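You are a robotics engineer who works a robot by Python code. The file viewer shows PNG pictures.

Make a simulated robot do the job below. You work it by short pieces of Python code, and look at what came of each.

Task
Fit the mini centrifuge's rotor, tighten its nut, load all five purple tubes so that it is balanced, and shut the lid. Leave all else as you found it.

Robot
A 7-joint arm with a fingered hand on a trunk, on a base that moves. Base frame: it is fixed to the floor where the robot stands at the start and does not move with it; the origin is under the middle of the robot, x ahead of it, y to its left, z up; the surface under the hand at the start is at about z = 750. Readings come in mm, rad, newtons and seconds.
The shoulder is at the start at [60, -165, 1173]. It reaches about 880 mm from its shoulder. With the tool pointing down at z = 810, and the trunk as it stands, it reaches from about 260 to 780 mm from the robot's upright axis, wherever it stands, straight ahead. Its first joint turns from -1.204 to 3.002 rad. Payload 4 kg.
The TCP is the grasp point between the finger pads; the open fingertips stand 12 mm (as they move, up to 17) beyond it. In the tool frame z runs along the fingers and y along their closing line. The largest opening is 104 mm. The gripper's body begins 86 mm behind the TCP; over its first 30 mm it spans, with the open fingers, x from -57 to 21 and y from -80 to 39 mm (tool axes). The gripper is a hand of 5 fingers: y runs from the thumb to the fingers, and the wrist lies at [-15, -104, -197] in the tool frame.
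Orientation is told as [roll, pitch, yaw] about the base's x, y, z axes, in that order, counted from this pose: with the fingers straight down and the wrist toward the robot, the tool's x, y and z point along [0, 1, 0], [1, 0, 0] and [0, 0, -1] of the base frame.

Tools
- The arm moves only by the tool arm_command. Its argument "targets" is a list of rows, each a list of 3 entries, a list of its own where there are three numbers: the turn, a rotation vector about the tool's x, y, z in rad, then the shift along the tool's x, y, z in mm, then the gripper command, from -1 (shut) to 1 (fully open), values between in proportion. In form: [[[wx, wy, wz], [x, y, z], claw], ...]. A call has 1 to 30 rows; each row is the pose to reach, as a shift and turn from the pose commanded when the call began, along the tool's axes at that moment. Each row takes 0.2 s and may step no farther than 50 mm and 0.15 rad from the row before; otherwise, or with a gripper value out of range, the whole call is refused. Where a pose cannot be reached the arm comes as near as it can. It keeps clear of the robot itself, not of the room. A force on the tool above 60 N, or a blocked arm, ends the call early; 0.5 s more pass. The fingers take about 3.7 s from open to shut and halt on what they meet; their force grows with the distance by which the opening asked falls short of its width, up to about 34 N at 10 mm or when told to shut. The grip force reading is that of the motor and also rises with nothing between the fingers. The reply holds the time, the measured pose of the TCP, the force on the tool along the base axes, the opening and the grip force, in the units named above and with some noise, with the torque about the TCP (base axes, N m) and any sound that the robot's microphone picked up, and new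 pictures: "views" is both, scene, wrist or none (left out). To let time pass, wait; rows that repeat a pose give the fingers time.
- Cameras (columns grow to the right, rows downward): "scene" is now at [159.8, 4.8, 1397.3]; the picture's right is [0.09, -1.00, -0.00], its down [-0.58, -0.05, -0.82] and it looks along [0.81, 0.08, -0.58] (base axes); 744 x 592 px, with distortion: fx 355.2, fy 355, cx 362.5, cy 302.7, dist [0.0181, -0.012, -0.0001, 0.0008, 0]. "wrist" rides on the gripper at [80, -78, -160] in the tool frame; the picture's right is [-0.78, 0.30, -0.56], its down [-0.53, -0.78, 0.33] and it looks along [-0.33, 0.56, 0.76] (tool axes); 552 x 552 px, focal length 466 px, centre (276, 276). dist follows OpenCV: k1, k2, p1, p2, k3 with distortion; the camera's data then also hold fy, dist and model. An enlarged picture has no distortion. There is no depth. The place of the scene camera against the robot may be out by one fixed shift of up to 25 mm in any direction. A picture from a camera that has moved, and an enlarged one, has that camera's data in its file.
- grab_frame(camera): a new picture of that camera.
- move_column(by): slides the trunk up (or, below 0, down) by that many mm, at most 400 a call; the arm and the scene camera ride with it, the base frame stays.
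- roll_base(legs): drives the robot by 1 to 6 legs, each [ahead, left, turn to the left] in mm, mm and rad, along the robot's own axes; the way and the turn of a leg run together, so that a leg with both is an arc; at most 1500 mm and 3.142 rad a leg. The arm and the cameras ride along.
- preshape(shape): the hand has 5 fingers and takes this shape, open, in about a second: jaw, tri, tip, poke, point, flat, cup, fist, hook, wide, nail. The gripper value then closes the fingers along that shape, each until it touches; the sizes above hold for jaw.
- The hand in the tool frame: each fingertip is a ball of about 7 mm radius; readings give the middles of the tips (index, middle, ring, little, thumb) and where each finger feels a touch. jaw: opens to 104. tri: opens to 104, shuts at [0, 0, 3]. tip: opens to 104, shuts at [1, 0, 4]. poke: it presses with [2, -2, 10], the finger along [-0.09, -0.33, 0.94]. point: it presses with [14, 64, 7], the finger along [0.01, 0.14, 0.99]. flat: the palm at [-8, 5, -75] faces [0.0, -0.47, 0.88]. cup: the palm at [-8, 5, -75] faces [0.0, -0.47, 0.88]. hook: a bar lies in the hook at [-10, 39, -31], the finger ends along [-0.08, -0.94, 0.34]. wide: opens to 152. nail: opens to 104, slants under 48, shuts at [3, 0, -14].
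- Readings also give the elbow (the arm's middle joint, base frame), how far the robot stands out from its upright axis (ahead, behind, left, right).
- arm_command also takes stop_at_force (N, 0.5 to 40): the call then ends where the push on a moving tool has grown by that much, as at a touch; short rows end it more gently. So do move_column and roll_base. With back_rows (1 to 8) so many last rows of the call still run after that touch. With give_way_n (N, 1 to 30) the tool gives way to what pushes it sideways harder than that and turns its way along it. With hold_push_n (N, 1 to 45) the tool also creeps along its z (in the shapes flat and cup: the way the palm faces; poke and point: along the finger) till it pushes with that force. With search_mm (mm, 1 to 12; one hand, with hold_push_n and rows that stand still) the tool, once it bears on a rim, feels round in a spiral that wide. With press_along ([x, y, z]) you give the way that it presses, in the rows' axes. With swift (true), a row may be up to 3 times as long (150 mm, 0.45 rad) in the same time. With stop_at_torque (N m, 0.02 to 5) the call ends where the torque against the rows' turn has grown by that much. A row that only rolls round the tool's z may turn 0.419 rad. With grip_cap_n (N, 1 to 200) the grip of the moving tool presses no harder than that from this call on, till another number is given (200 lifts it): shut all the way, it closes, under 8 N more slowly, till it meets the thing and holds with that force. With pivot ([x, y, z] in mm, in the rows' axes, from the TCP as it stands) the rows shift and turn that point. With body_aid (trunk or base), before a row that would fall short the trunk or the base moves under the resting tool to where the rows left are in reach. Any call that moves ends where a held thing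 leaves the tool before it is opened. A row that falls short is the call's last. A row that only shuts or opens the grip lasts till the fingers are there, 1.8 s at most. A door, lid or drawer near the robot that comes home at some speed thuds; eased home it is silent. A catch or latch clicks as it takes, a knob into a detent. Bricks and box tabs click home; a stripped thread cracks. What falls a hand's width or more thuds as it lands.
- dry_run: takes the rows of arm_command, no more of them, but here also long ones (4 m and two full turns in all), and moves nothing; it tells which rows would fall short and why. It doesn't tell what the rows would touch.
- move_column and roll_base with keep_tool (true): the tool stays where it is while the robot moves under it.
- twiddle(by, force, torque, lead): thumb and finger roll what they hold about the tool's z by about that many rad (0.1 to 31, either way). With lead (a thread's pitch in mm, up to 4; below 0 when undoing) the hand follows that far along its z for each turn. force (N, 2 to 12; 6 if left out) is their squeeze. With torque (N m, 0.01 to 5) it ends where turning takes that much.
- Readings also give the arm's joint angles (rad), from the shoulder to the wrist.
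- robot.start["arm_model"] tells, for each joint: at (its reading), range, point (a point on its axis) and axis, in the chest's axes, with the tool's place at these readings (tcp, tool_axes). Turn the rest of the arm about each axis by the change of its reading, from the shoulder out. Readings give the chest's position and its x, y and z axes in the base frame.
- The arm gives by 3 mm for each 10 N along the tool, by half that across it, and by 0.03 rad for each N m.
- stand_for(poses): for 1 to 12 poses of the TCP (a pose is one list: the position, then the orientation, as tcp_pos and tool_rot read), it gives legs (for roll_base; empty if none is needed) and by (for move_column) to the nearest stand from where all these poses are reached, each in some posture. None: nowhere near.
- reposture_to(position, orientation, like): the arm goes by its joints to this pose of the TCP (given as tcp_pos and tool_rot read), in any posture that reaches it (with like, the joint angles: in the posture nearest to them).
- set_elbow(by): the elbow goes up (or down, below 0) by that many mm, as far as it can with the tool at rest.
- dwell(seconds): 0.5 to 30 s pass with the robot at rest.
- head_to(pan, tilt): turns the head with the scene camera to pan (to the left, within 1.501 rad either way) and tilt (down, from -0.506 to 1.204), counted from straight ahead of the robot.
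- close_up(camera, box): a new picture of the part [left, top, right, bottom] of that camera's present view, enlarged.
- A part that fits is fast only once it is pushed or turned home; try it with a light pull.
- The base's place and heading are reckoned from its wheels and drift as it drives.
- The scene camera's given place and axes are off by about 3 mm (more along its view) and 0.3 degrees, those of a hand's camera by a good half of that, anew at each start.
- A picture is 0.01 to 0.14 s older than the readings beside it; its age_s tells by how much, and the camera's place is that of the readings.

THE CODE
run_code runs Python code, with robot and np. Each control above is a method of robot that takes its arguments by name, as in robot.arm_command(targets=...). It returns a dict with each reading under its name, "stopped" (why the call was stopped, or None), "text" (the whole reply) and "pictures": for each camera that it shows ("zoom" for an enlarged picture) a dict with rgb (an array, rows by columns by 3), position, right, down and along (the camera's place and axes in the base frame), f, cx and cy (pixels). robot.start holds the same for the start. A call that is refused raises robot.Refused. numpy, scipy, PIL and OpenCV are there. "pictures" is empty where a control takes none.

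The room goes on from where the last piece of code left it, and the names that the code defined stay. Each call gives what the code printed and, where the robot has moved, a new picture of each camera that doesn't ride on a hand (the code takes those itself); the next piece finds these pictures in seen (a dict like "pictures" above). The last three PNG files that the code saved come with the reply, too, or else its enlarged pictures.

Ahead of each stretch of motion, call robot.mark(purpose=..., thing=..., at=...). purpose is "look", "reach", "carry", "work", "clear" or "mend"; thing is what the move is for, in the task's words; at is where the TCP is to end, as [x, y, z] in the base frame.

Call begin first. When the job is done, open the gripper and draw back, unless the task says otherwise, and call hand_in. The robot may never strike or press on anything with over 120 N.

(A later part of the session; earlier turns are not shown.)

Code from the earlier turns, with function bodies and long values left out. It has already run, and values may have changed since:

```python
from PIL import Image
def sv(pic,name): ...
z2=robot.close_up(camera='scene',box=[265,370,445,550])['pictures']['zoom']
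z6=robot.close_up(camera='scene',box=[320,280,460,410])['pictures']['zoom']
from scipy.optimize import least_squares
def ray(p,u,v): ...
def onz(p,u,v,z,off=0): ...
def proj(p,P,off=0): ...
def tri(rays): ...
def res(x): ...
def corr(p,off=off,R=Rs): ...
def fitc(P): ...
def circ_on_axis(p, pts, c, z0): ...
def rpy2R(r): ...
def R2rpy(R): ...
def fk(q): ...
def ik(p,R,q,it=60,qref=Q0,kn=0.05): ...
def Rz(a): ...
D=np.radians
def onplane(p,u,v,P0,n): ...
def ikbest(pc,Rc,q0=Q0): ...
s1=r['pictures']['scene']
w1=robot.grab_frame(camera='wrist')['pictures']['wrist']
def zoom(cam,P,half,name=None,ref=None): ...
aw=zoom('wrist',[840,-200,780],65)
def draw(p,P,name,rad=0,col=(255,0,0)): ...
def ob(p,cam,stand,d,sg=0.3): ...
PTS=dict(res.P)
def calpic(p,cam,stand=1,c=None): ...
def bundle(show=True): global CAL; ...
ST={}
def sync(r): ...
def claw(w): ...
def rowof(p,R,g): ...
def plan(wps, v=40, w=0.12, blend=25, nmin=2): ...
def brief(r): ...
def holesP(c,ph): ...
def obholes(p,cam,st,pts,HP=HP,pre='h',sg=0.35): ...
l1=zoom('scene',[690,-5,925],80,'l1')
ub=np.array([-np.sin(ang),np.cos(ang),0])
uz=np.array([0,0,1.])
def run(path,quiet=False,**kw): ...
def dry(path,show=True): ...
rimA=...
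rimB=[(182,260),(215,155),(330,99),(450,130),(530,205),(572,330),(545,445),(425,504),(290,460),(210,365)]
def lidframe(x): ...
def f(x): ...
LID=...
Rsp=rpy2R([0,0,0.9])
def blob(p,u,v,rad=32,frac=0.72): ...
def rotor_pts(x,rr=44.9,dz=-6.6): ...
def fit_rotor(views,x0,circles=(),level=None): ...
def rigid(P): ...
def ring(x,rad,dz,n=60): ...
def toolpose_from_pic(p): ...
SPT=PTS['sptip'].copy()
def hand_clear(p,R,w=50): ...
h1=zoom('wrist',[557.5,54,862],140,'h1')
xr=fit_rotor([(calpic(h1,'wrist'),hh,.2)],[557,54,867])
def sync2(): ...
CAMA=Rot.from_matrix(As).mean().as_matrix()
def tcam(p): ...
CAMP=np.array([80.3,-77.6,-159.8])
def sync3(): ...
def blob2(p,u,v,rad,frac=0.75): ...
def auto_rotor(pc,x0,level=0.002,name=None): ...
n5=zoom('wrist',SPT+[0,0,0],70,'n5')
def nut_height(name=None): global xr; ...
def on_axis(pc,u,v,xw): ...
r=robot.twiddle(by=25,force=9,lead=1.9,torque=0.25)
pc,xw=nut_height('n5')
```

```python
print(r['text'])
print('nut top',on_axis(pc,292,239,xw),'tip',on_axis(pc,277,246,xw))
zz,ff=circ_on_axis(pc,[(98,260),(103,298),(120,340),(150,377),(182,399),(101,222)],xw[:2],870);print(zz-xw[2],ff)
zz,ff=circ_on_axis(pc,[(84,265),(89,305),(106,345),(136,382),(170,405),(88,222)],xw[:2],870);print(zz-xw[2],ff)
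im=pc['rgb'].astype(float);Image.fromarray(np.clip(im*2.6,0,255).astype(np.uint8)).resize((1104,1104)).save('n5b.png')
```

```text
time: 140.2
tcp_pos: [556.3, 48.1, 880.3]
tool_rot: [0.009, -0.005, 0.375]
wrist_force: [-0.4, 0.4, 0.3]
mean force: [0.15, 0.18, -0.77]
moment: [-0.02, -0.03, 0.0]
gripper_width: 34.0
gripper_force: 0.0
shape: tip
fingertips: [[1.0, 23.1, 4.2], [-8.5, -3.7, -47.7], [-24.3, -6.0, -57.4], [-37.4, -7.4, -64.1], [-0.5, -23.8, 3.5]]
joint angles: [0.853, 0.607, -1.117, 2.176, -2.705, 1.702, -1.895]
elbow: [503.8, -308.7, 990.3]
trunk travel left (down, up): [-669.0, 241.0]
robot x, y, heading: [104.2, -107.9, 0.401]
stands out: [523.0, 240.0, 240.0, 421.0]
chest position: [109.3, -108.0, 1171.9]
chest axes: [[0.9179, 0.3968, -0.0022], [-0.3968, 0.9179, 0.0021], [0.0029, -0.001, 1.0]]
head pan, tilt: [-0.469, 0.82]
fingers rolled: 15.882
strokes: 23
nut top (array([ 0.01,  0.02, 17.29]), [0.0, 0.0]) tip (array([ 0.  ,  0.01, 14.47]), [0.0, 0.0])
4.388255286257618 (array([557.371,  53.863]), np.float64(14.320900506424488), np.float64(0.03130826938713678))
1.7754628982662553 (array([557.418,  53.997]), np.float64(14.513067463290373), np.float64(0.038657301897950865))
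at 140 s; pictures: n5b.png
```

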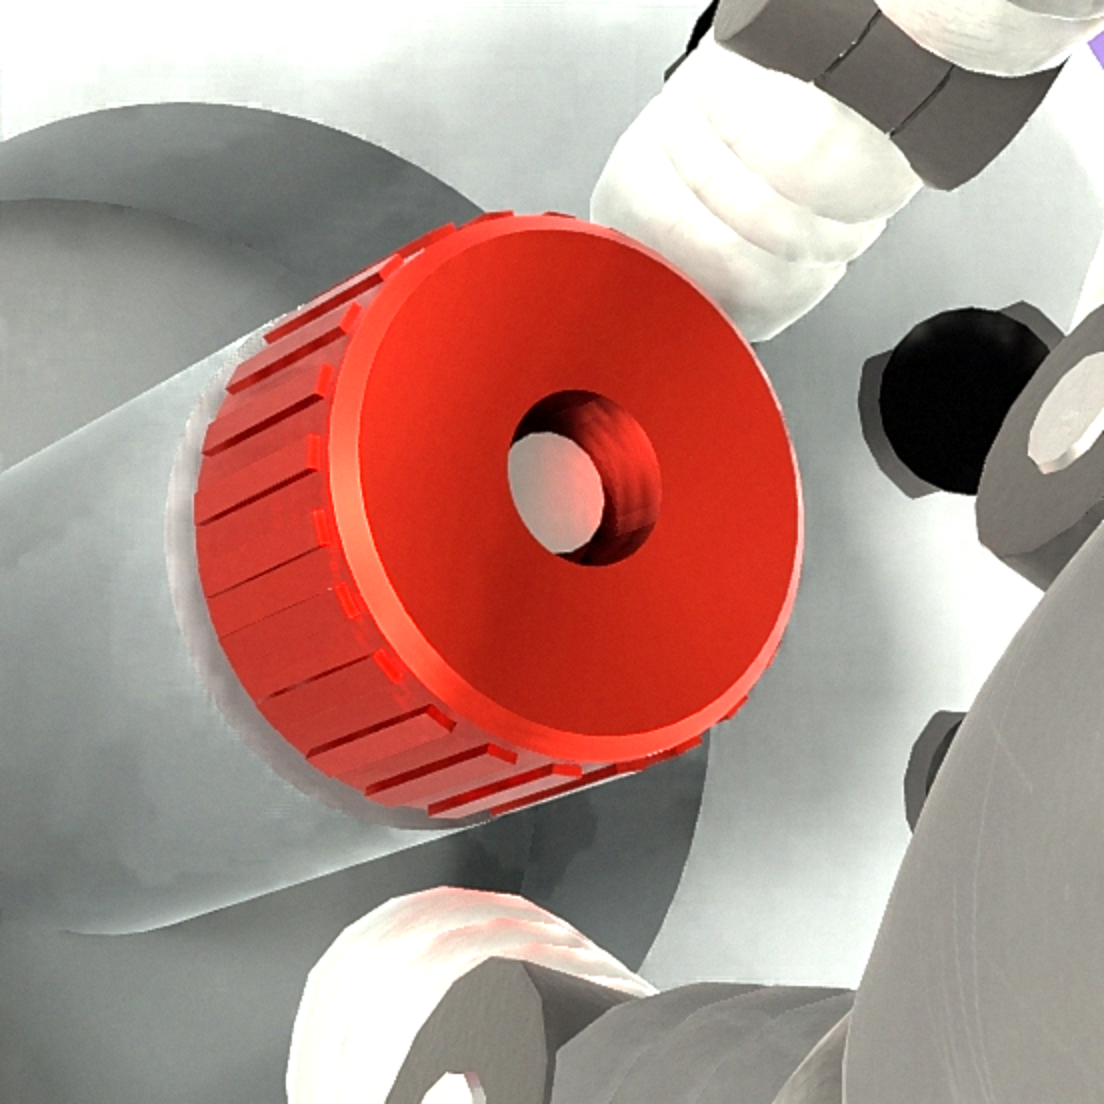

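```python
rel=toolpose_from_pic(robot.grab_frame(camera='wrist')['pictures']['wrist'])[0]-xw[:3]
ST['g']=claw(34)
tgt=ST['p']-rel+[0,0,15.3]
r=run(plan([(tgt,Rsp,claw(34))],v=10,w=0.14));sync3()
pc,xw=nut_height()
r=robot.twiddle(by=20,force=8,lead=1.3,torque=0.25);print(r['text']);last=r;sync3()
pc,xw=nut_height('n5')
n6=zoom('scene',SPT+[0,0,0],35,'n6')
```

```text
{'time': 141.8, 'stopped': None, 'tcp_pos': [556.7, 53.1, 881.4], 'tool_rot': [-0.004, -0.002, 0.896], 'wrist_force': [1.2, -1.1, 0.1], 'moment': [0.02, 0.02, -0.04], 'gripper_width': 34.8, 'gripper_force': 0.0, 'joint angles': [0.913, 0.749, -1.133, 2.149, -2.44, 1.312, -2.375], 'elbow': [507.4, -353.1, 1019.2]}
   fingertips: [[0.1, 23.9, 3.5], [-8.5, -3.7, -47.7], [-24.9, -6.6, -56.0], [-35.6, -8.4, -61.5], [-0.2, -25.1, 3.0]]
   joints allow a turn about the tool's z of: [5.585, -0.524]
   meas-cmd [-0.163 -0.52   0.083] [-0.001 -0.004 -0.004]
rotor n=5 [557.98  54.12 866.49] tilt [0. 0.] phase 4.1 rms 0.13
tcp rel hub [-0.129 -0.57  16.145]
time: 178.1
tcp_pos: [522.2, 45.0, 894.4]
tool_rot: [-0.01, -0.005, -2.778]
wrist_force: [0.9, 0.1, 0.2]
mean force: [0.12, 0.13, -0.05]
moment: [0.01, -0.02, 0.01]
gripper_width: 0.0
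gripper_force: 9.0
shape: tip
fingertips: [[2.0, 3.7, 4.0], [-8.8, -2.6, -55.5], [-23.5, -7.3, -64.9], [-35.2, -7.3, -69.3], [-1.4, -6.8, 3.2]]
joint angles: [1.513, 0.407, -1.744, 1.475, -1.025, 1.665, 1.084]
elbow: [566.1, -217.4, 1159.0]
trunk travel left (down, up): [-674.0, 236.0]
robot x, y, heading: [104.2, -107.9, 0.401]
stands out: [612.0, 240.0, 240.0, 355.0]
chest position: [111.3, -107.8, 1180.3]
chest axes: [[0.9179, 0.3967, -0.003], [-0.3967, 0.9179, 0.0017], [0.0035, -0.0004, 1.0]]
head pan, tilt: [-0.469, 0.82]
fingers rolled: 3.595
strokes: 4
stopped: the grip shut on nothing
rotor n=7 [555.93  56.97 866.51] tilt [-0.001  0.   ] phase 4.08 rms 0.29
tcp rel hub [-32.904 -10.893  29.157]
at 178 s; pictures: scene, n5.png, n6.png
```

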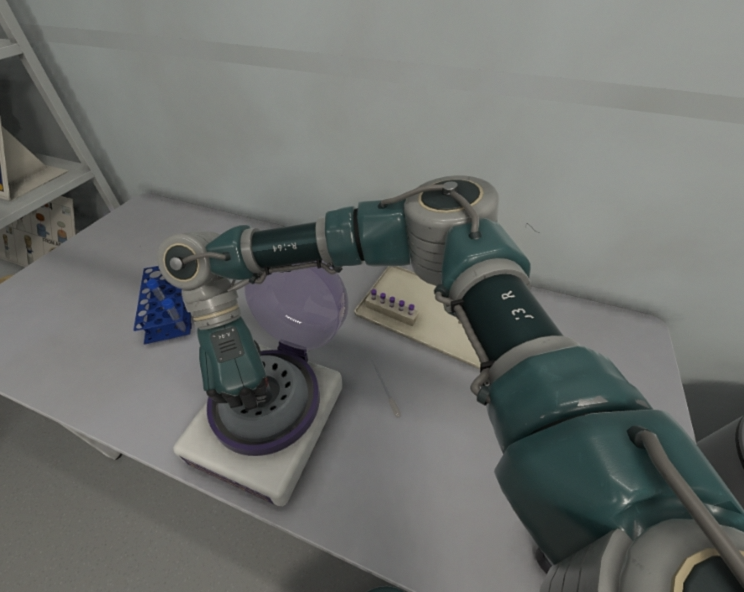

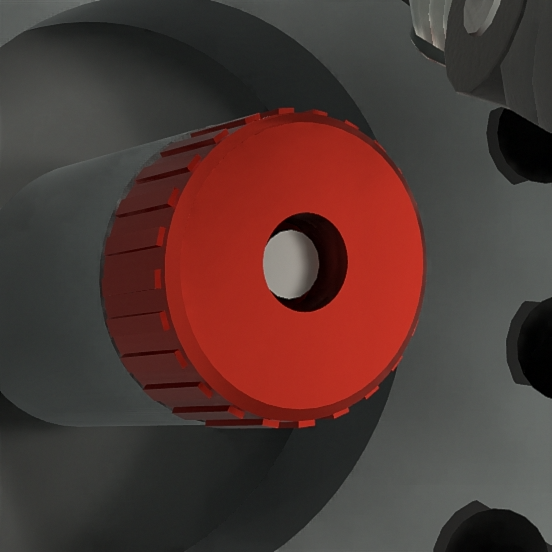

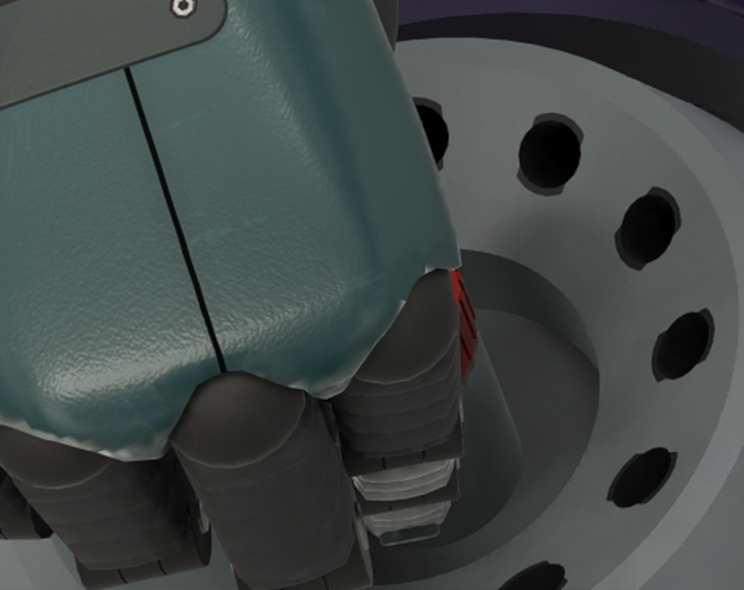

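```python
print('nut top',on_axis(pc,305,262,xw),'tip',on_axis(pc,289,264,xw))
im=pc['rgb'].astype(float);Image.fromarray(np.clip(im*2.6,0,255).astype(np.uint8)).resize((1104,1104)).save('n5b.png')
sN=robot.grab_frame(camera='scene')['pictures']['scene']
k1=zoom('scene',[570,20,830],125)
s1c=calpic(s1,'scene')
d2c=calpic(z2,'scene',0)
CORN=np.array([onz(d2c,415,558,755),onz(d2c,112,368,755),onz(d2c,420,510,813),onz(d2c,112,312,813),onz(d2c,600,160,813),onz(s1c,372,358,753),onz(s1c,398,416,753)])
draw(calpic(k1,'scene'),np.r_[CORN,LID[:40]],'k1')
wN=robot.grab_frame(camera='wrist')['pictures']['wrist'];sv(wN,'wN.png')
print([ (y,hand_clear(np.array([557.5,54,881]),rpy2R([0,0,y]))) for y in np.arange(1,-3.2,-0.3).round(1)])
```

```text
nut top (array([ 0.1 ,  0.12, 15.24]), [0.2, 0.2]) tip (array([ 0.09,  0.11, 12.02]), [0.1, 0.1])
[(np.float64(1.0), 64), (np.float64(0.7), 65), (np.float64(0.4), 56), (np.float64(0.1), 50), (np.float64(-0.2), 49), (np.float64(-0.5), 51), (np.float64(-0.8), 50), (np.float64(-1.1), 52), (np.float64(-1.4), 59), (np.float64(-1.7), 71), (np.float64(-2.0), 47), (np.float64(-2.3), 23), (np.float64(-2.6), 7), (np.float64(-2.9), 7), (np.float64(-3.2), 18)]
at 178 s; pictures: n5b.png, k1.png, wN.png
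```

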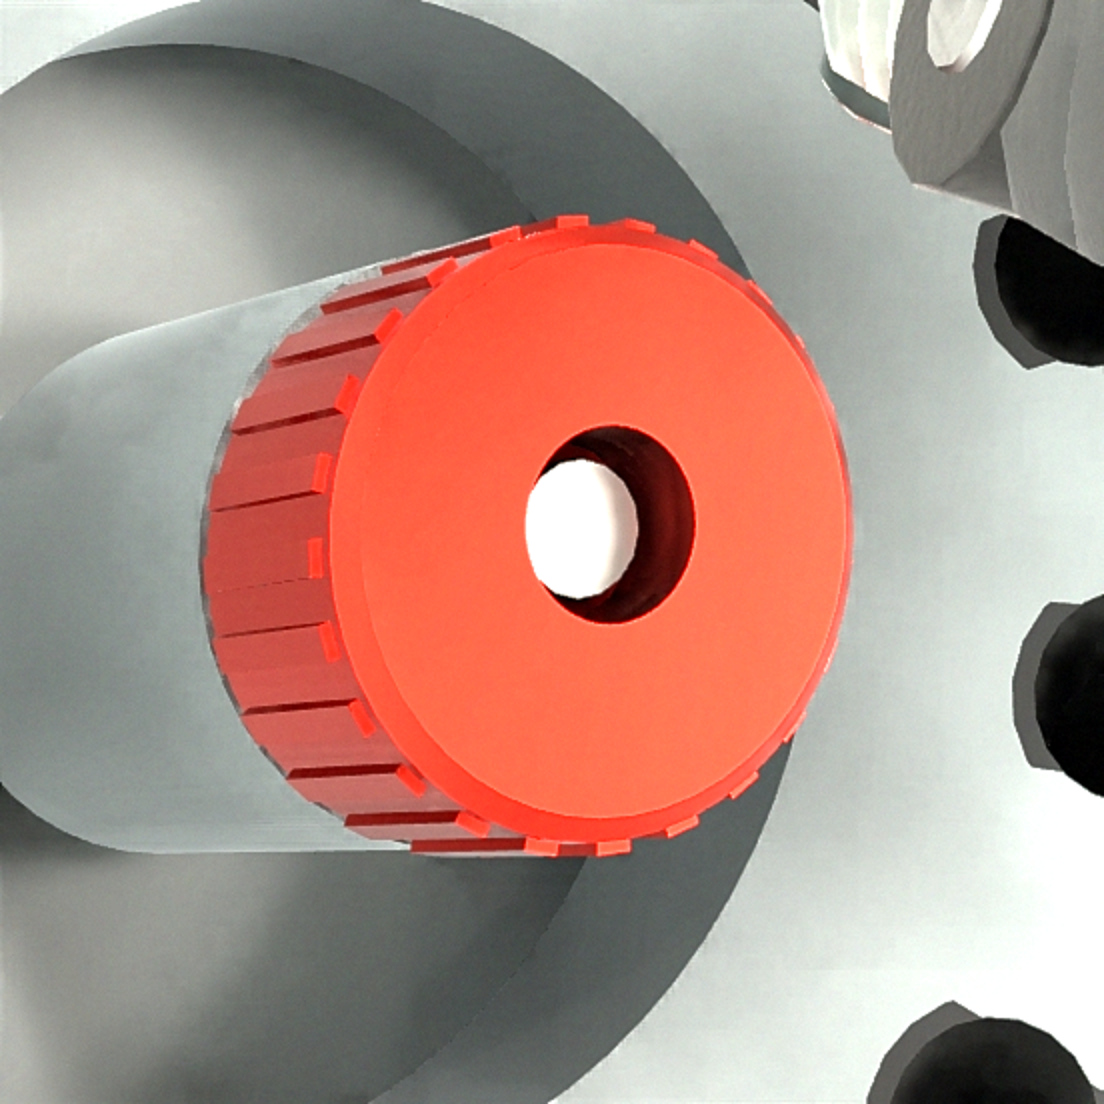

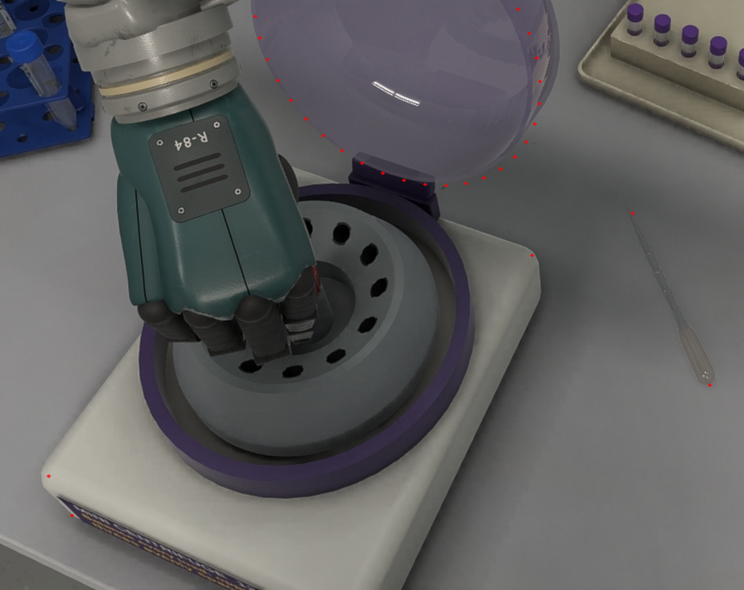

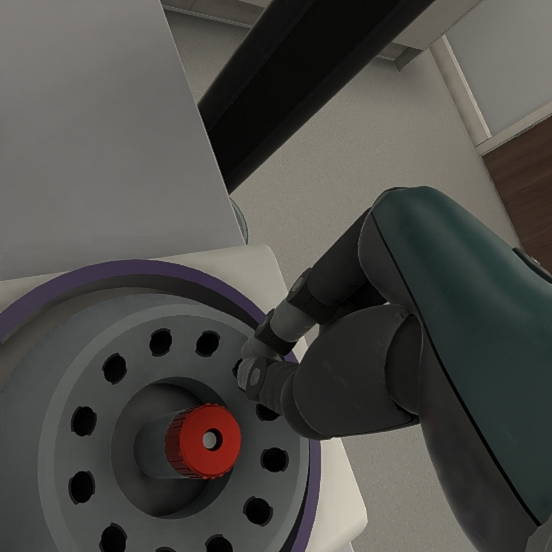

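```python
def rib_phase(pc,cuv,ribs,z):
    Cn=onz(pc,*cuv,z);A=[]
    for u,v in ribs:
        P=onz(pc,u,v,z-1.8)-Cn;A.append((np.degrees(np.arctan2(P[1],P[0]))%360,np.hypot(P[0],P[1])))
    A=np.array(A);print(A[:,0].round(1),(A[:,0]%15).round(1),A[:,1].round(1))
rib_phase(pc,(305,262),np.array([(389,326),(348,394),(324,473),(316,558),(329,640),(362,718),(409,779)])/2,882.5)
Rt=rpy2R([0.009,-0.005,0.375]);A=Rt@CAMA
old=calpic(dict(position=np.array([557.29,48.5,880.5])+Rt@CAMP,right=A[:,0],down=A[:,1],along=A[:,2],f=465.5*552/130,cx=0,cy=0),'wrist')
uv=proj(old,[557.37,53.84,883.4])[0];old['cx']=292-uv[0];old['cy']=239-uv[1]
rib_phase(old,(292,239),np.array([(350,317),(325,382),(313,452),(320,527),(347,598),(388,666),(440,715),(503,753)])/2,883.4)
ST['g']=-1
path=plan([([524,46,905],rpy2R([0,0,-2.3]),claw(15)),([545,52,905],rpy2R([0,0,-1.0]),claw(40)),([557.5,54,903],rpy2R([0,0,0.9]),claw(40))],v=40,w=0.145,blend=20)
print(len(path),[hand_clear(p,R,40) for p,R,g in path]);dry(path)
```

```text
[274.5 289.5 304.5 319.6 334.3 349.7   4.2] [4.5 4.5 4.5 4.6 4.3 4.7 4.2] [13.7 13.7 13.6 13.7 13.7 13.7 13.8]
[103.9 119.1 133.8 148.7 163.3 178.8 193.2 208.8] [13.9 14.1 13.8 13.7 13.3 13.8 13.2 13.8] [13.7 13.6 13.7 13.8 13.6 13.7 13.6 13.6]
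28 [33, 35, 40, 47, 57, 69, 80, 92, 94, 88, 83, 79, 77, 75, 74, 74, 74, 73, 72, 71, 70, 70, 71, 72, 73, 75, 77, 75]
dry: would fall short: row 24, 25, 26, 27, 28 (row 24: joint 3, 7 at its end (1 is at the shoulder); short by 1.0 mm and 1.047 rad; another posture of the arm reaches the last pose; with body_aid the robot looks for a place from which the rows are in reach)
at 178 s; pictures: scene
```

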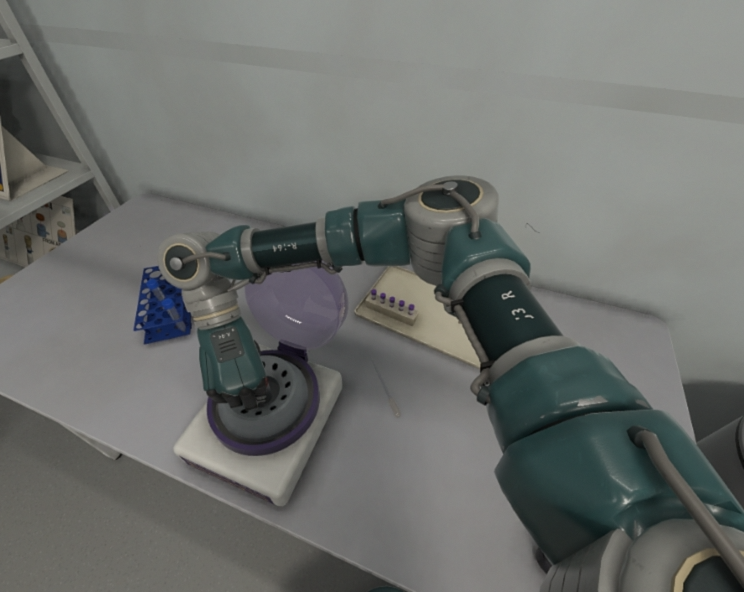

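```python
def to_chest(p,R):
    Cx=np.array(last['chest axes']).T;c=np.array(last['chest position'])
    return Cx.T@(np.array(p)-c),Cx.T@R
def from_chest(P):
    Cx=np.array(last['chest axes']).T;c=np.array(last['chest position'])
    return P@Cx.T+c
q=np.array(last['joint angles']);print(from_chest(fk(q)[0]),last['tcp_pos'])
for kn in (0,0.002):
  q=np.array(last['joint angles'])
  for p,R,g in path[::2]:
    q,e1,e2,pts=ik(*to_chest(p,R),q,it=30,kn=kn,qref=np.array([0.9,0.75,-1.1,2.1,-2.4,1.3,-2.4]))
    print(round(R2rpy(R)[2],2),q.round(2),round(e1,1),round(e2,3),from_chest(pts[3]).round(0))
  print()
for y in (-1.5,-1,-0.5,0,0.3):
    print(y,end=' ');dry(plan([([524,46,905],rpy2R([0,0,-2.3]),claw(15)),([557.5,54,903],rpy2R([0,0,y]),claw(40))],v=40,w=0.145,blend=20))
```

```text
[521.588  47.435 896.168] [522.2, 45.0, 894.4]
-2.73 [ 1.51  0.4  -1.75  1.47 -1.03  1.69  1.05] 0.0 0.0 [ 568. -211. 1159.]
-2.49 [ 1.53  0.35 -1.76  1.47 -1.09  1.78  0.88] 0.0 0.0 [ 566. -192. 1164.]
-2.21 [ 1.56  0.29 -1.78  1.48 -1.17  1.87  0.68] 0.0 0.0 [ 564. -174. 1171.]
-1.93 [ 1.57  0.25 -1.8   1.51 -1.27  1.92  0.47] 0.0 0.0 [ 562. -161. 1176.]
-1.65 [ 1.59  0.23 -1.83  1.57 -1.39  1.94  0.25] 0.0 0.0 [ 560. -154. 1183.]
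-1.36 [ 1.62  0.23 -1.86  1.65 -1.52  1.93  0.04] 0.0 0.0 [ 560. -153. 1191.]
-1.08 [ 1.65  0.24 -1.89  1.75 -1.65  1.9  -0.16] 0.0 0.0 [ 560. -158. 1201.]
-0.8 [ 1.68  0.27 -1.93  1.86 -1.79  1.83 -0.36] 0.0 0.0 [ 562. -169. 1211.]
-0.51 [ 1.72  0.32 -1.97  1.97 -1.93  1.74 -0.56] 0.0 0.0 [ 563. -184. 1221.]
-0.23 [ 1.75  0.38 -2.02  2.06 -2.07  1.61 -0.76] 0.0 0.0 [ 565. -206. 1230.]
0.05 [ 1.79  0.46 -2.06  2.14 -2.2   1.46 -0.98] 0.0 0.0 [ 564. -233. 1238.]
0.33 [ 1.82  0.54 -2.11  2.18 -2.31  1.27 -1.21] 0.0 0.0 [ 562. -264. 1243.]
0.62 [ 1.85  0.63 -2.16  2.19 -2.37  1.04 -1.47] 0.0 0.0 [ 557. -293. 1248.]
0.85 [ 1.88  0.68 -2.21  2.17 -2.35  0.83 -1.72] 0.0 0.0 [ 552. -311. 1254.]

-2.73 [ 1.51  0.4  -1.74  1.47 -1.04  1.69  1.05] 0.0 0.0 [ 568. -211. 1157.]
-2.49 [ 1.52  0.35 -1.74  1.47 -1.1   1.79  0.89] 0.0 0.0 [ 566. -193. 1160.]
-2.21 [ 1.53  0.3  -1.75  1.48 -1.19  1.89  0.69] 0.0 0.0 [ 564. -175. 1165.]
-1.93 [ 1.54  0.26 -1.76  1.51 -1.3   1.95  0.48] 0.0 0.0 [ 562. -163. 1167.]
-1.65 [ 1.55  0.24 -1.78  1.57 -1.43  1.98  0.26] 0.0 0.0 [ 561. -157. 1170.]
-1.36 [ 1.57  0.24 -1.79  1.65 -1.57  1.99  0.05] 0.0 0.0 [ 561. -158. 1174.]
-1.08 [ 1.58  0.26 -1.81  1.75 -1.71  1.97 -0.17] 0.0 0.0 [ 562. -164. 1179.]
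-0.8 [ 1.6   0.3  -1.83  1.86 -1.86  1.92 -0.39] 0.0 0.0 [ 565. -177. 1183.]
-0.51 [ 1.61  0.36 -1.85  1.97 -2.01  1.84 -0.6 ] 0.0 0.0 [ 567. -195. 1187.]
-0.23 [ 1.62  0.43 -1.88  2.06 -2.15  1.73 -0.83] 0.0 0.0 [ 569. -220. 1190.]
0.05 [ 1.63  0.52 -1.89  2.14 -2.28  1.59 -1.08] 0.0 0.0 [ 569. -251. 1191.]
0.33 [ 1.63  0.62 -1.9   2.18 -2.36  1.4  -1.34] 0.0 0.0 [ 565. -285. 1190.]
0.62 [ 1.63  0.71 -1.91  2.19 -2.39  1.18 -1.64] 0.0 0.0 [ 558. -317. 1189.]
0.85 [ 1.63  0.78 -1.91  2.17 -2.34  0.99 -1.92] 0.0 0.0 [ 552. -338. 1189.]

-1.5 dry: every row is in reach
-1 dry: every row is in reach
-0.5 dry: every row is in reach
0 dry: every row is in reach
0.3 dry: every row is in reach
at 178 s; pictures: scene
```

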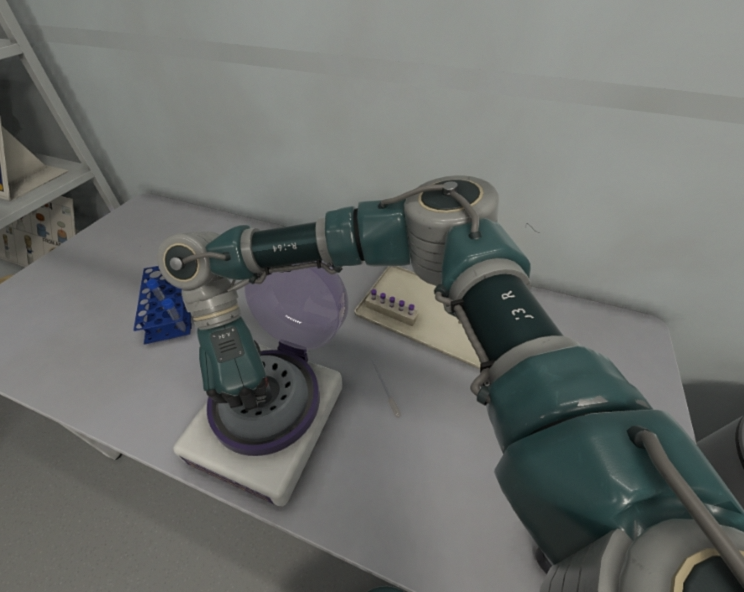

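```python
robot.mark(purpose='mend',thing='nut',at=[557.5,54,881])
path=plan([([524,46,905],rpy2R([0,0,-2.3]),claw(15)),([557.5,54,903],rpy2R([0,0,-0.1]),claw(40))],v=40,w=0.145,blend=20)
if dry(path): r=run(path)
sync3()
pc,xw=nut_height('n5')
for y in (0.3,0.6,0.9): print(y,end=' ');dry(plan([([557.5,54,895],rpy2R([0,0,y]),claw(40))],v=40,w=0.12))
```

```text
dry: every row is in reach
{'time': 182.8, 'stopped': None, 'tcp_pos': [557.3, 53.6, 901.3], 'tool_rot': [-0.001, -0.004, -0.095], 'wrist_force': [0.0, -0.1, 0.0], 'moment': [0.01, 0.03, 0.0], 'gripper_width': 41.0, 'gripper_force': 0.1, 'joint angles': [1.897, 0.34, -2.173, 2.082, -2.063, 1.415, -0.805], 'elbow': [552.3, -199.9, 1269.0]}
   fingertips: [[-0.3, 26.1, 3.7], [-9.0, -4.0, -47.3], [-25.8, -7.0, -56.5], [-37.1, -7.8, -61.4], [0.6, -26.6, 3.2]]
   joints allow a turn about the tool's z of: [4.538, -1.396]
   meas-cmd [-0.2 -0.4 -1.7] [-0.001 -0.004  0.005]
rotor n=7 [557.88  53.61 865.06] tilt [0. 0.] phase 4.22 rms 0.26
tcp rel hub [ 0.252 -0.557 36.695]
0.3 dry: every row is in reach
0.6 dry: every row is in reach
0.9 dry: every row is in reach
at 183 s; pictures: scene, n5.png
```

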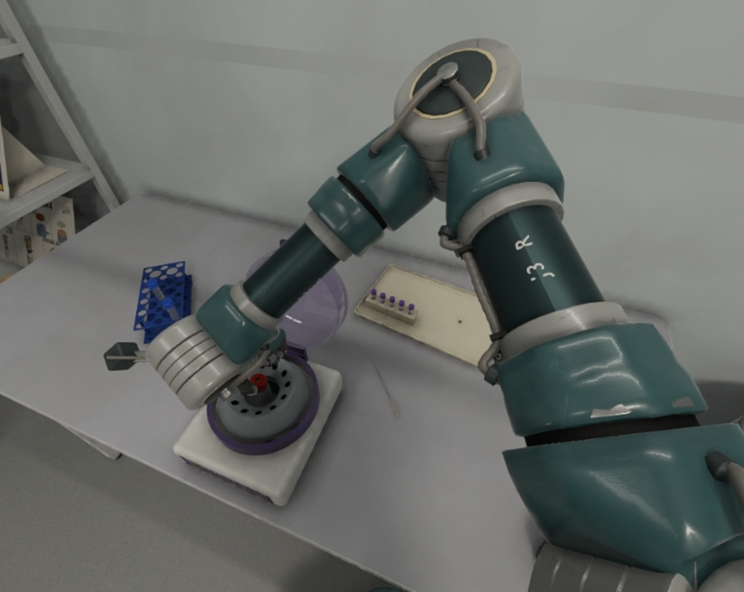

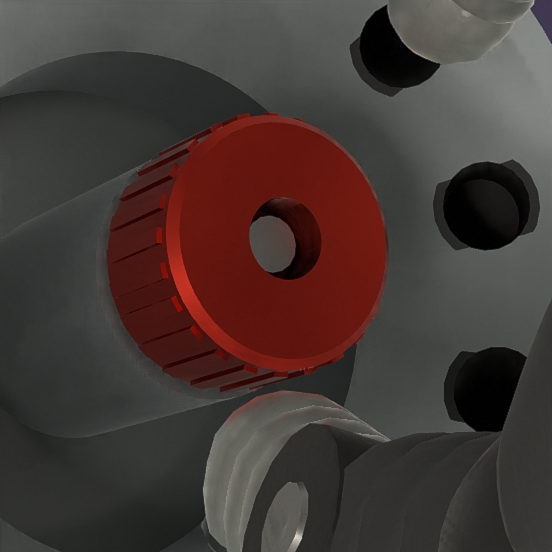

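```python
print('nut top',on_axis(pc,285,238.5,xw),'tip',on_axis(pc,270.5,244,xw))
rib_phase(pc,(285,238.5),[(175,171),(163,202),(159,235),(163,270),(176,304),(196,333),(222,355)],xw[2]+16.5)
r=robot.set_elbow(by=-170);brief(r);last=r;sync3()
pc,xw=nut_height()
rel=toolpose_from_pic(robot.grab_frame(camera='wrist')['pictures']['wrist'])[0]-xw[:3]
tgt=ST['p']-rel+[0.3,-0.5,13.5]
path=plan([(tgt+[0,0,17],rpy2R([0,0,0.5]),claw(38)),(tgt,rpy2R([0,0,0.8]),claw(36))],v=20,w=0.13,blend=5)
if dry(path):
    r=run(path);sync3()
    pc,xw=nut_height()
    r=run([(ST['p'],ST['R'],-1)]*3,grip_cap_n=20)
    pc,xw=nut_height('n5')
```

```text
nut top (array([ 0.14,  0.12, 17.14]), [0.2, 0.2]) tip (array([ 0.15,  0.13, 14.04]), [0.2, 0.2])
[ 79.9  95.1 109.7 124.5 139.8 154.8 169.9] [4.9 5.1 4.7 4.5 4.8 4.8 4.9] [13.6 13.7 13.8 13.8 13.8 13.8 13.7]
{'time': 184.2, 'stopped': None, 'tcp_pos': [557.6, 53.1, 901.6], 'tool_rot': [-0.001, -0.003, -0.096], 'wrist_force': [-0.1, -0.2, 0.4], 'moment': [0.03, 0.03, -0.01], 'gripper_width': 41.1, 'gripper_force': 0.1, 'joint angles': [1.337, 0.504, -1.58, 2.08, -2.393, 1.868, -1.147], 'elbow': [558.3, -250.5, 1108.7]}
   fingertips: [[-0.2, 27.0, 4.4], [-9.0, -4.0, -47.3], [-25.8, -7.0, -56.5], [-37.1, -7.8, -61.4], [-0.4, -27.5, 3.2]]
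rotor n=7 [557.06  54.45 867.16] tilt [ 0. -0.] phase 4.06 rms 0.24
tcp rel hub [ 0.276 -0.767 36.887]
dry: every row is in reach
{'time': 186.3, 'stopped': None, 'tcp_pos': [556.9, 54.4, 878.8], 'tool_rot': [-0.005, 0.0, 0.802], 'wrist_force': [0.3, 0.0, -0.6], 'moment': [0.01, 0.01, -0.02], 'gripper_width': 36.4, 'gripper_force': 0.2, 'joint angles': [1.459, 0.77, -1.791, 2.149, -2.428, 1.087, -1.908], 'elbow': [551.0, -335.1, 1144.6]}
   fingertips: [[-0.2, 25.7, 3.7], [-9.0, -4.0, -47.3], [-25.8, -7.0, -56.5], [-37.1, -7.8, -61.4], [0.1, -25.2, 2.9]]
   joints allow a turn about the tool's z of: [5.411, -0.698]
   meas-cmd [-0.594  0.742 -0.639] [-0.003 -0.004  0.002]
rotor n=4 [558.12  53.47 865.25] tilt [-0.  0.] phase 4.13 rms 0.19
tcp rel hub [-0.522 -0.446 13.438]
{'time': 188.2, 'stopped': None, 'tcp_pos': [556.5, 55.9, 877.6], 'tool_rot': [-0.004, -0.001, 0.804], 'wrist_force': [0.9, 4.4, 0.6], 'moment': [0.08, 0.0, 0.09], 'gripper_width': 18.5, 'gripper_force': 20.4, 'joint angles': [1.457, 0.77, -1.791, 2.15, -2.431, 1.086, -1.904], 'elbow': [551.0, -335.1, 1144.6]}
   mean force: [0.42, 0.83, 0.06]
   fingertips: [[-0.1, 17.4, 4.3], [-8.5, -2.8, -56.0], [-24.5, -5.7, -62.9], [-36.4, -6.3, -69.2], [-1.6, -16.6, 1.7]]
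   touch: [[-0.6, 12.9, 4.3], -, -, -, [-1.6, -11.9, 2.1]]
   joints allow a turn about the tool's z of: [5.411, -0.698]
   meas-cmd [-0.749  2.189 -1.142] [ 0.002 -0.     0.002]
rotor n=5 [558.75  55.92 866.6 ] tilt [0. 0.] phase 4.1 rms 0.2
tcp rel hub [-1.104  0.746 12.276]
at 188 s; pictures: scene, n5.png
```

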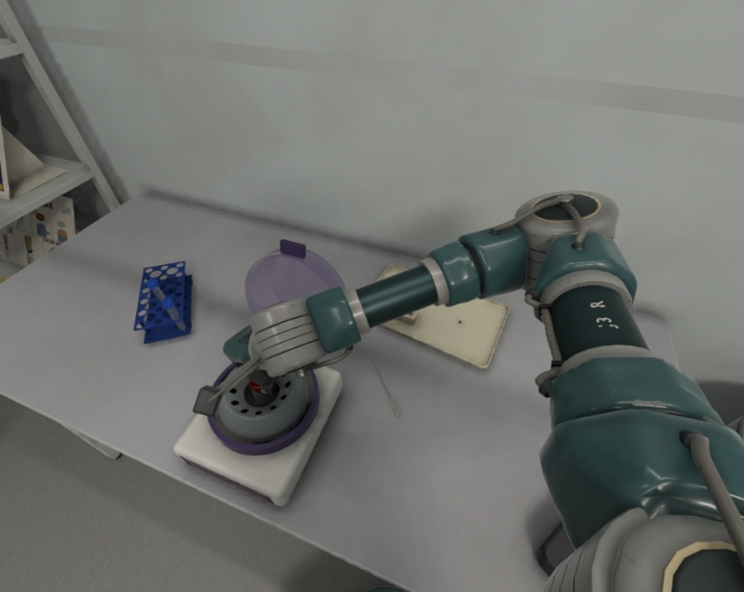

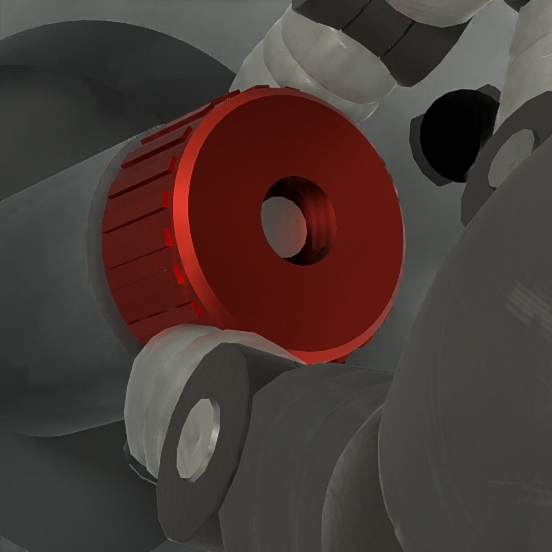

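```python
rib_phase(pc,(298.5,221),[(172,164),(166,200),(168,237),(179,275),(197,309)],xw[2]+16.5)
robot.mark(purpose='work',thing='nut',at=[557.5,54,879])
p0=ST['p'].copy();R_=ST['R'].copy()
r=run([(p0,Rz(-a)@R_,-1) for a in np.arange(0.04,0.61,0.04)]+[(p0,Rz(-0.6)@R_,-1)]*3,stop_at_torque=0.25)
sync3()
pc,xw=nut_height('n5')
```

```text
[139.7 154.8 169.4 184.7 199.6] [4.7 4.8 4.4 4.7 4.6] [13.7 13.7 13.7 13.6 13.7]
{'time': 191.1, 'stopped': 'stopped in row 8: the torque grew by the amount asked; the commanded pose is now the measured one', 'tcp_pos': [556.7, 56.1, 877.7], 'tool_rot': [0.004, -0.003, 0.566], 'wrist_force': [0.8, 0.9, -0.3], 'moment': [0.06, 0.01, 0.35], 'gripper_width': 17.7, 'gripper_force': 20.0, 'joint angles': [1.422, 0.707, -1.756, 2.159, -2.484, 1.29, -1.662], 'elbow': [554.0, -318.1, 1135.7]}
   fingertips: [[2.2, 17.0, 4.4], [-7.7, -1.2, -58.6], [-25.1, -4.6, -66.5], [-37.6, -4.6, -71.0], [-4.4, -16.3, 1.8]]
   touch: [[1.4, 13.1, 4.5], -, -, -, [-1.8, -12.8, 1.9]]
   joints allow a turn about the tool's z of: [5.236, -0.873]
   stopped in row 8: the torque grew by the amount asked; the commanded pose is now the measured one
   meas-cmd [0. 0. 0.] [0. 0. 0.]
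rotor n=6 [557.51  53.94 866.4 ] tilt [-0.  0.] phase 4.02 rms 0.16
tcp rel hub [-0.972  1.278 12.414]
at 191 s; pictures: scene, n5.png
```

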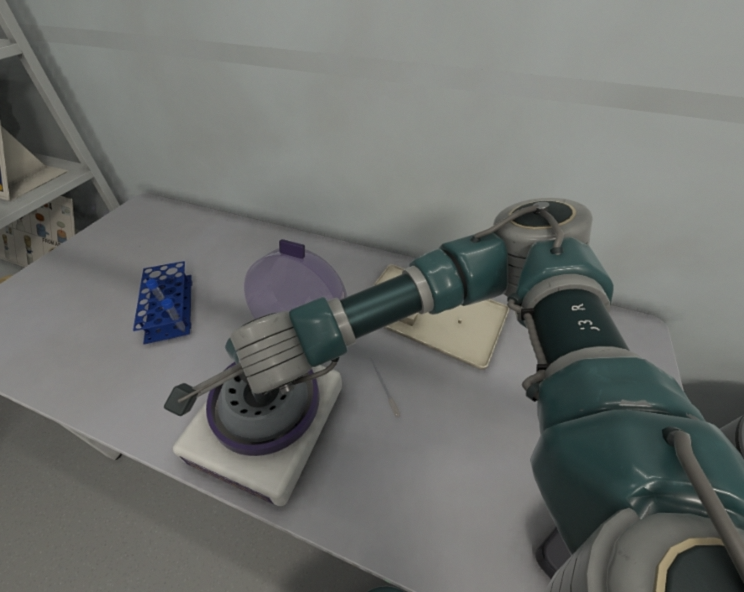

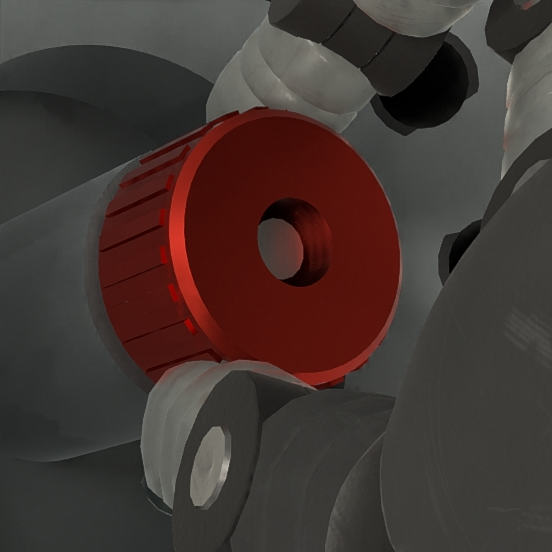

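```python
rib_phase(pc,(294.5,242.5),[(169,182),(162,217),(163,254),(173,292),(190,327)],xw[2]+16.5)
robot.mark(purpose='clear',thing='nut',at=[556,50,915])
p0=ST['p'].copy()
r=run([(p0,ST['R'],claw(38))]+[(p0+[0,0,z],Rz(a)@ST['R'],claw(38)) for z,a in ((4,0),(12,0.03),(23,0.1),(33,0.18),(38,0.23))])
sync3()
pc,xw=nut_height('n5')
HPs=rotor_pts(xw)[0]
hz=zoom('wrist',(HPs[0]+HPs[1])/2,46,'hz')
im=hz['rgb'].astype(float);Image.fromarray(np.clip(255*(im/255)**0.5*1.3,0,255).astype(np.uint8)).resize((1104,1104)).save('hzb.png')
hs=zoom('scene',[557.5,54,860],45,'hs')
```

```text
[124.5 139.3 154.  169.1 184.1] [4.5 4.3 4.  4.1 4.1] [13.8 13.7 13.7 13.7 13.8]
{'time': 193.6, 'stopped': None, 'tcp_pos': [556.4, 56.3, 915.1], 'tool_rot': [0.001, -0.006, 0.785], 'wrist_force': [-1.0, -0.5, 0.3], 'moment': [-0.03, -0.02, -0.03], 'gripper_width': 39.9, 'gripper_force': 0.0, 'joint angles': [1.517, 0.775, -1.728, 2.183, -2.332, 1.15, -1.925], 'elbow': [551.7, -336.6, 1161.0]}
   fingertips: [[0.1, 25.4, 3.9], [-8.1, -3.8, -46.7], [-24.9, -7.0, -56.4], [-36.7, -8.5, -61.9], [0.1, -26.7, 3.2]]
   joints allow a turn about the tool's z of: [5.411, -0.698]
   meas-cmd [-0.217  0.642 -1.157] [ 0.001 -0.003 -0.011]
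rotor n=9 [559.25  54.21 865.52] tilt [0. 0.] phase 3.93 rms 0.18
tcp rel hub [-1.453  1.669 51.286]
at 194 s; pictures: scene, hz.png, hzb.png, hs.png
```

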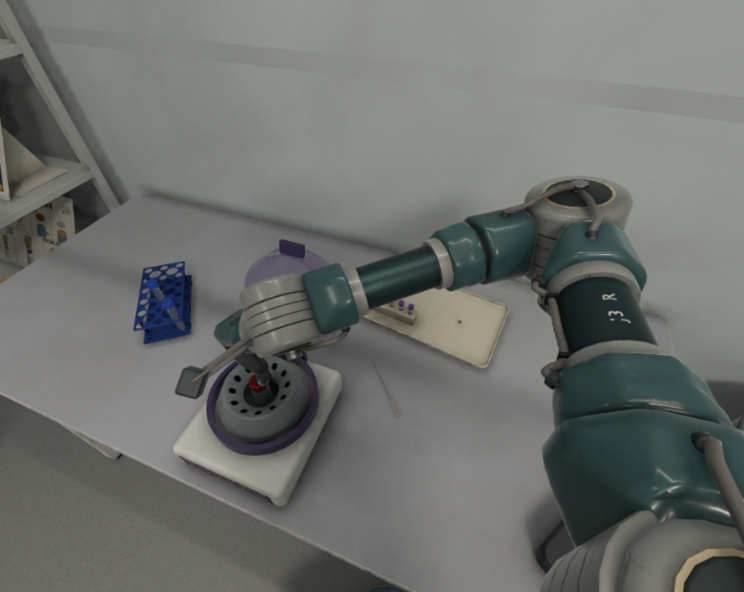

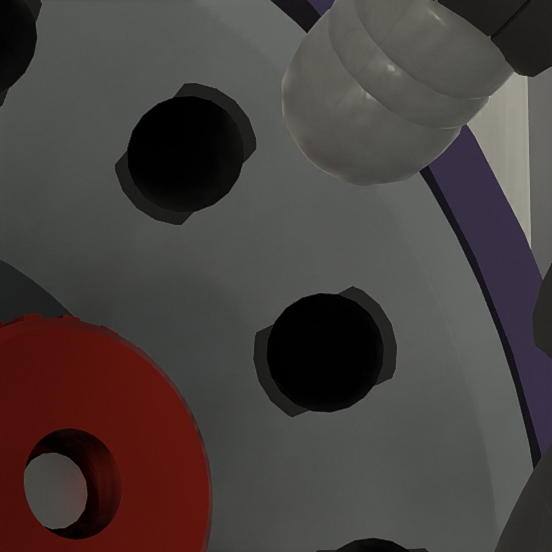

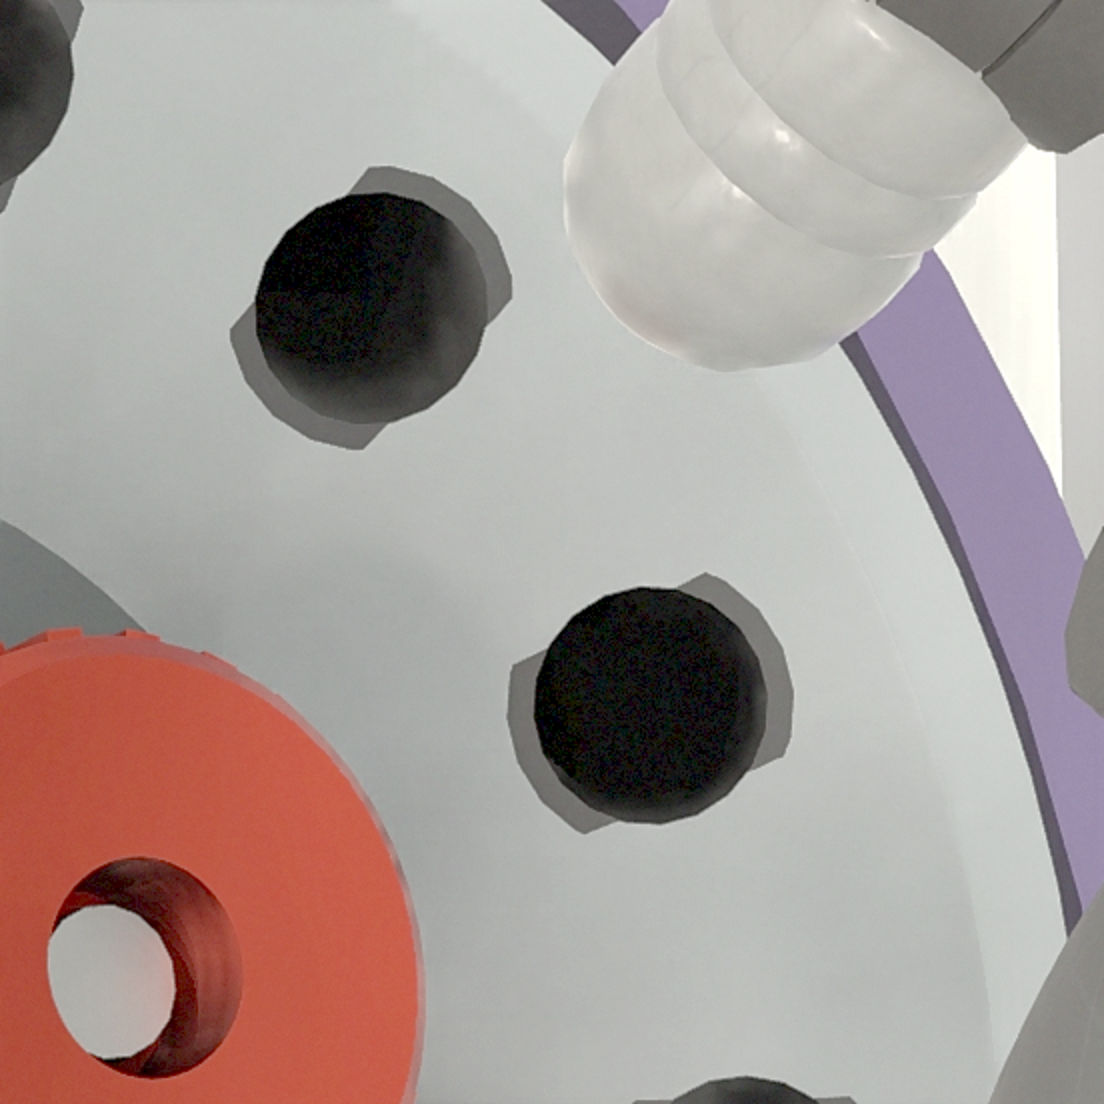

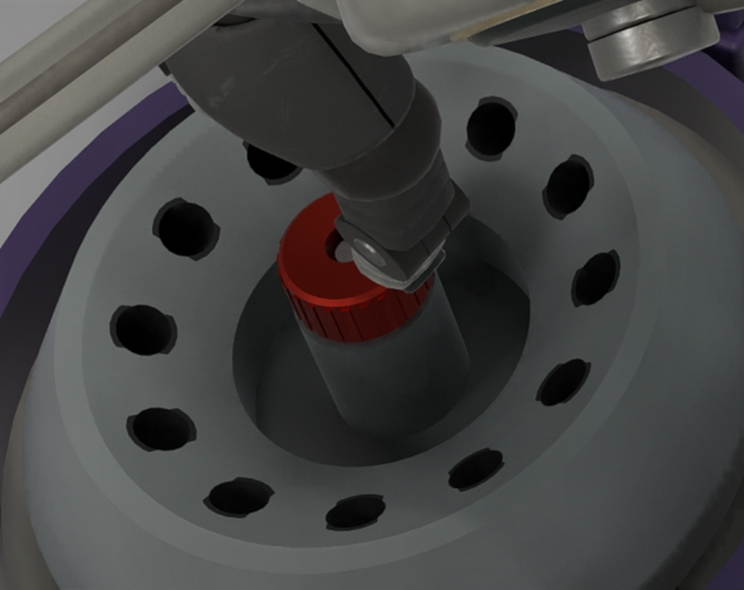

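```python
hsc=calpic(hs,'scene');xs=auto_rotor(hsc,xr)
for n,pts in dict(recess=[(233,362),(250,420),(300,458),(360,466),(440,443),(500,392),(529,310),(515,262),(265,285)],rimin=[(83,350),(105,440),(180,520),(300,548),(450,520),(560,435),(620,340),(638,220),(610,135)]).items():
    z,ff=circ_on_axis(hsc,pts,xs[:2],860);print(n,z-xs[2],ff)
h1c=calpic(h1,'wrist');xh=auto_rotor(h1c,xr)
for n,pts in dict(recess=[(136,270),(150,212),(190,169),(235,158),(295,180),(345,275),(325,345),(243,389),(170,355)],rimin=[(51,270),(72,165),(140,82),(245,50),(360,82),(430,160),(70,370),(130,463)]).items():
    z,ff=circ_on_axis(h1c,pts,xh[:2],860);print(n,z-xh[2],ff)
hzc=calpic(hz,'wrist');print('bore',117*((HPs[0]-hzc['position'])@hzc['along'])/hzc['f'], 'view dir',np.degrees(np.arccos(-ray(hzc,325,352)[1][2])),np.degrees(np.arctan2(*ray(hzc,325,352)[1][[1,0]])))
SP=np.array([557.6,54.2])
l1c=calpic(l1,'scene');z6c=calpic(z6,'scene',0)
sl=least_squares(lambda x:[np.linalg.norm(onplane(p,u,v,lidframe(x)[0],lidframe(x)[2])-lidframe(x)[0])-x[2] for p,pts in ((l1c,rimA),(z6c,rimB)) for u,v in pts],[125,930,93,D(105)]);print(sl.x,np.degrees(sl.x[3]),np.abs(sl.fun).max())
C,ul,un=lidframe(sl.x);t=np.linspace(0,2*np.pi,60)[:,None]
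def lidring(h,rr):return C+h*un+rr*(np.cos(t)*ul+np.sin(t)*ub)
M=np.r_[lidring(0,92),lidring(60,88)]
draw(calpic(w1,'wrist'),M,'m1');draw(l1c,M,'m2')
T=np.array([PTS['t%d'%i] for i in range(1,6)])
tt=np.linspace(0,2*np.pi,16)[:,None];cir=np.c_[np.cos(tt),np.sin(tt),0*tt]
draw(calpic(aw,'wrist'),np.concatenate([np.r_[p+6.3*cir,p+6.3*cir-[0,0,10],p+5.1*cir-[0,0,25]] for p in T]),'m3')
```

```text
rotor n=7 [558.31  55.4  867.24] tilt [0. 0.] phase 3.94 rms 0.2
recess -18.13231974464827 (array([558.224,  55.562]), np.float64(29.416210044008732), np.float64(0.35297740695644486))
rimin 0.9345121499129618 (array([558.485,  55.04 ]), np.float64(55.14643298582708), np.float64(0.6913885587327379))
rotor n=9 [558.    55.48 866.96] tilt [ 0. -0.] phase 4.12 rms 0.2
recess -17.07253973979823 (array([557.983,  55.597]), np.float64(29.675184834263764), np.float64(0.24679378572219499))
rimin 3.2859416987701024 (array([558.219,  53.548]), np.float64(56.000187258653725), np.float64(0.32086740728941204))
bore 11.154280478950442 view dir 36.00180193781343 1.1818108579965307
[123.334 939.135  92.74    1.84 ] 105.41857775240315 2.902914804280769
at 194 s; pictures: m1.png, m2.png, m3.png
```

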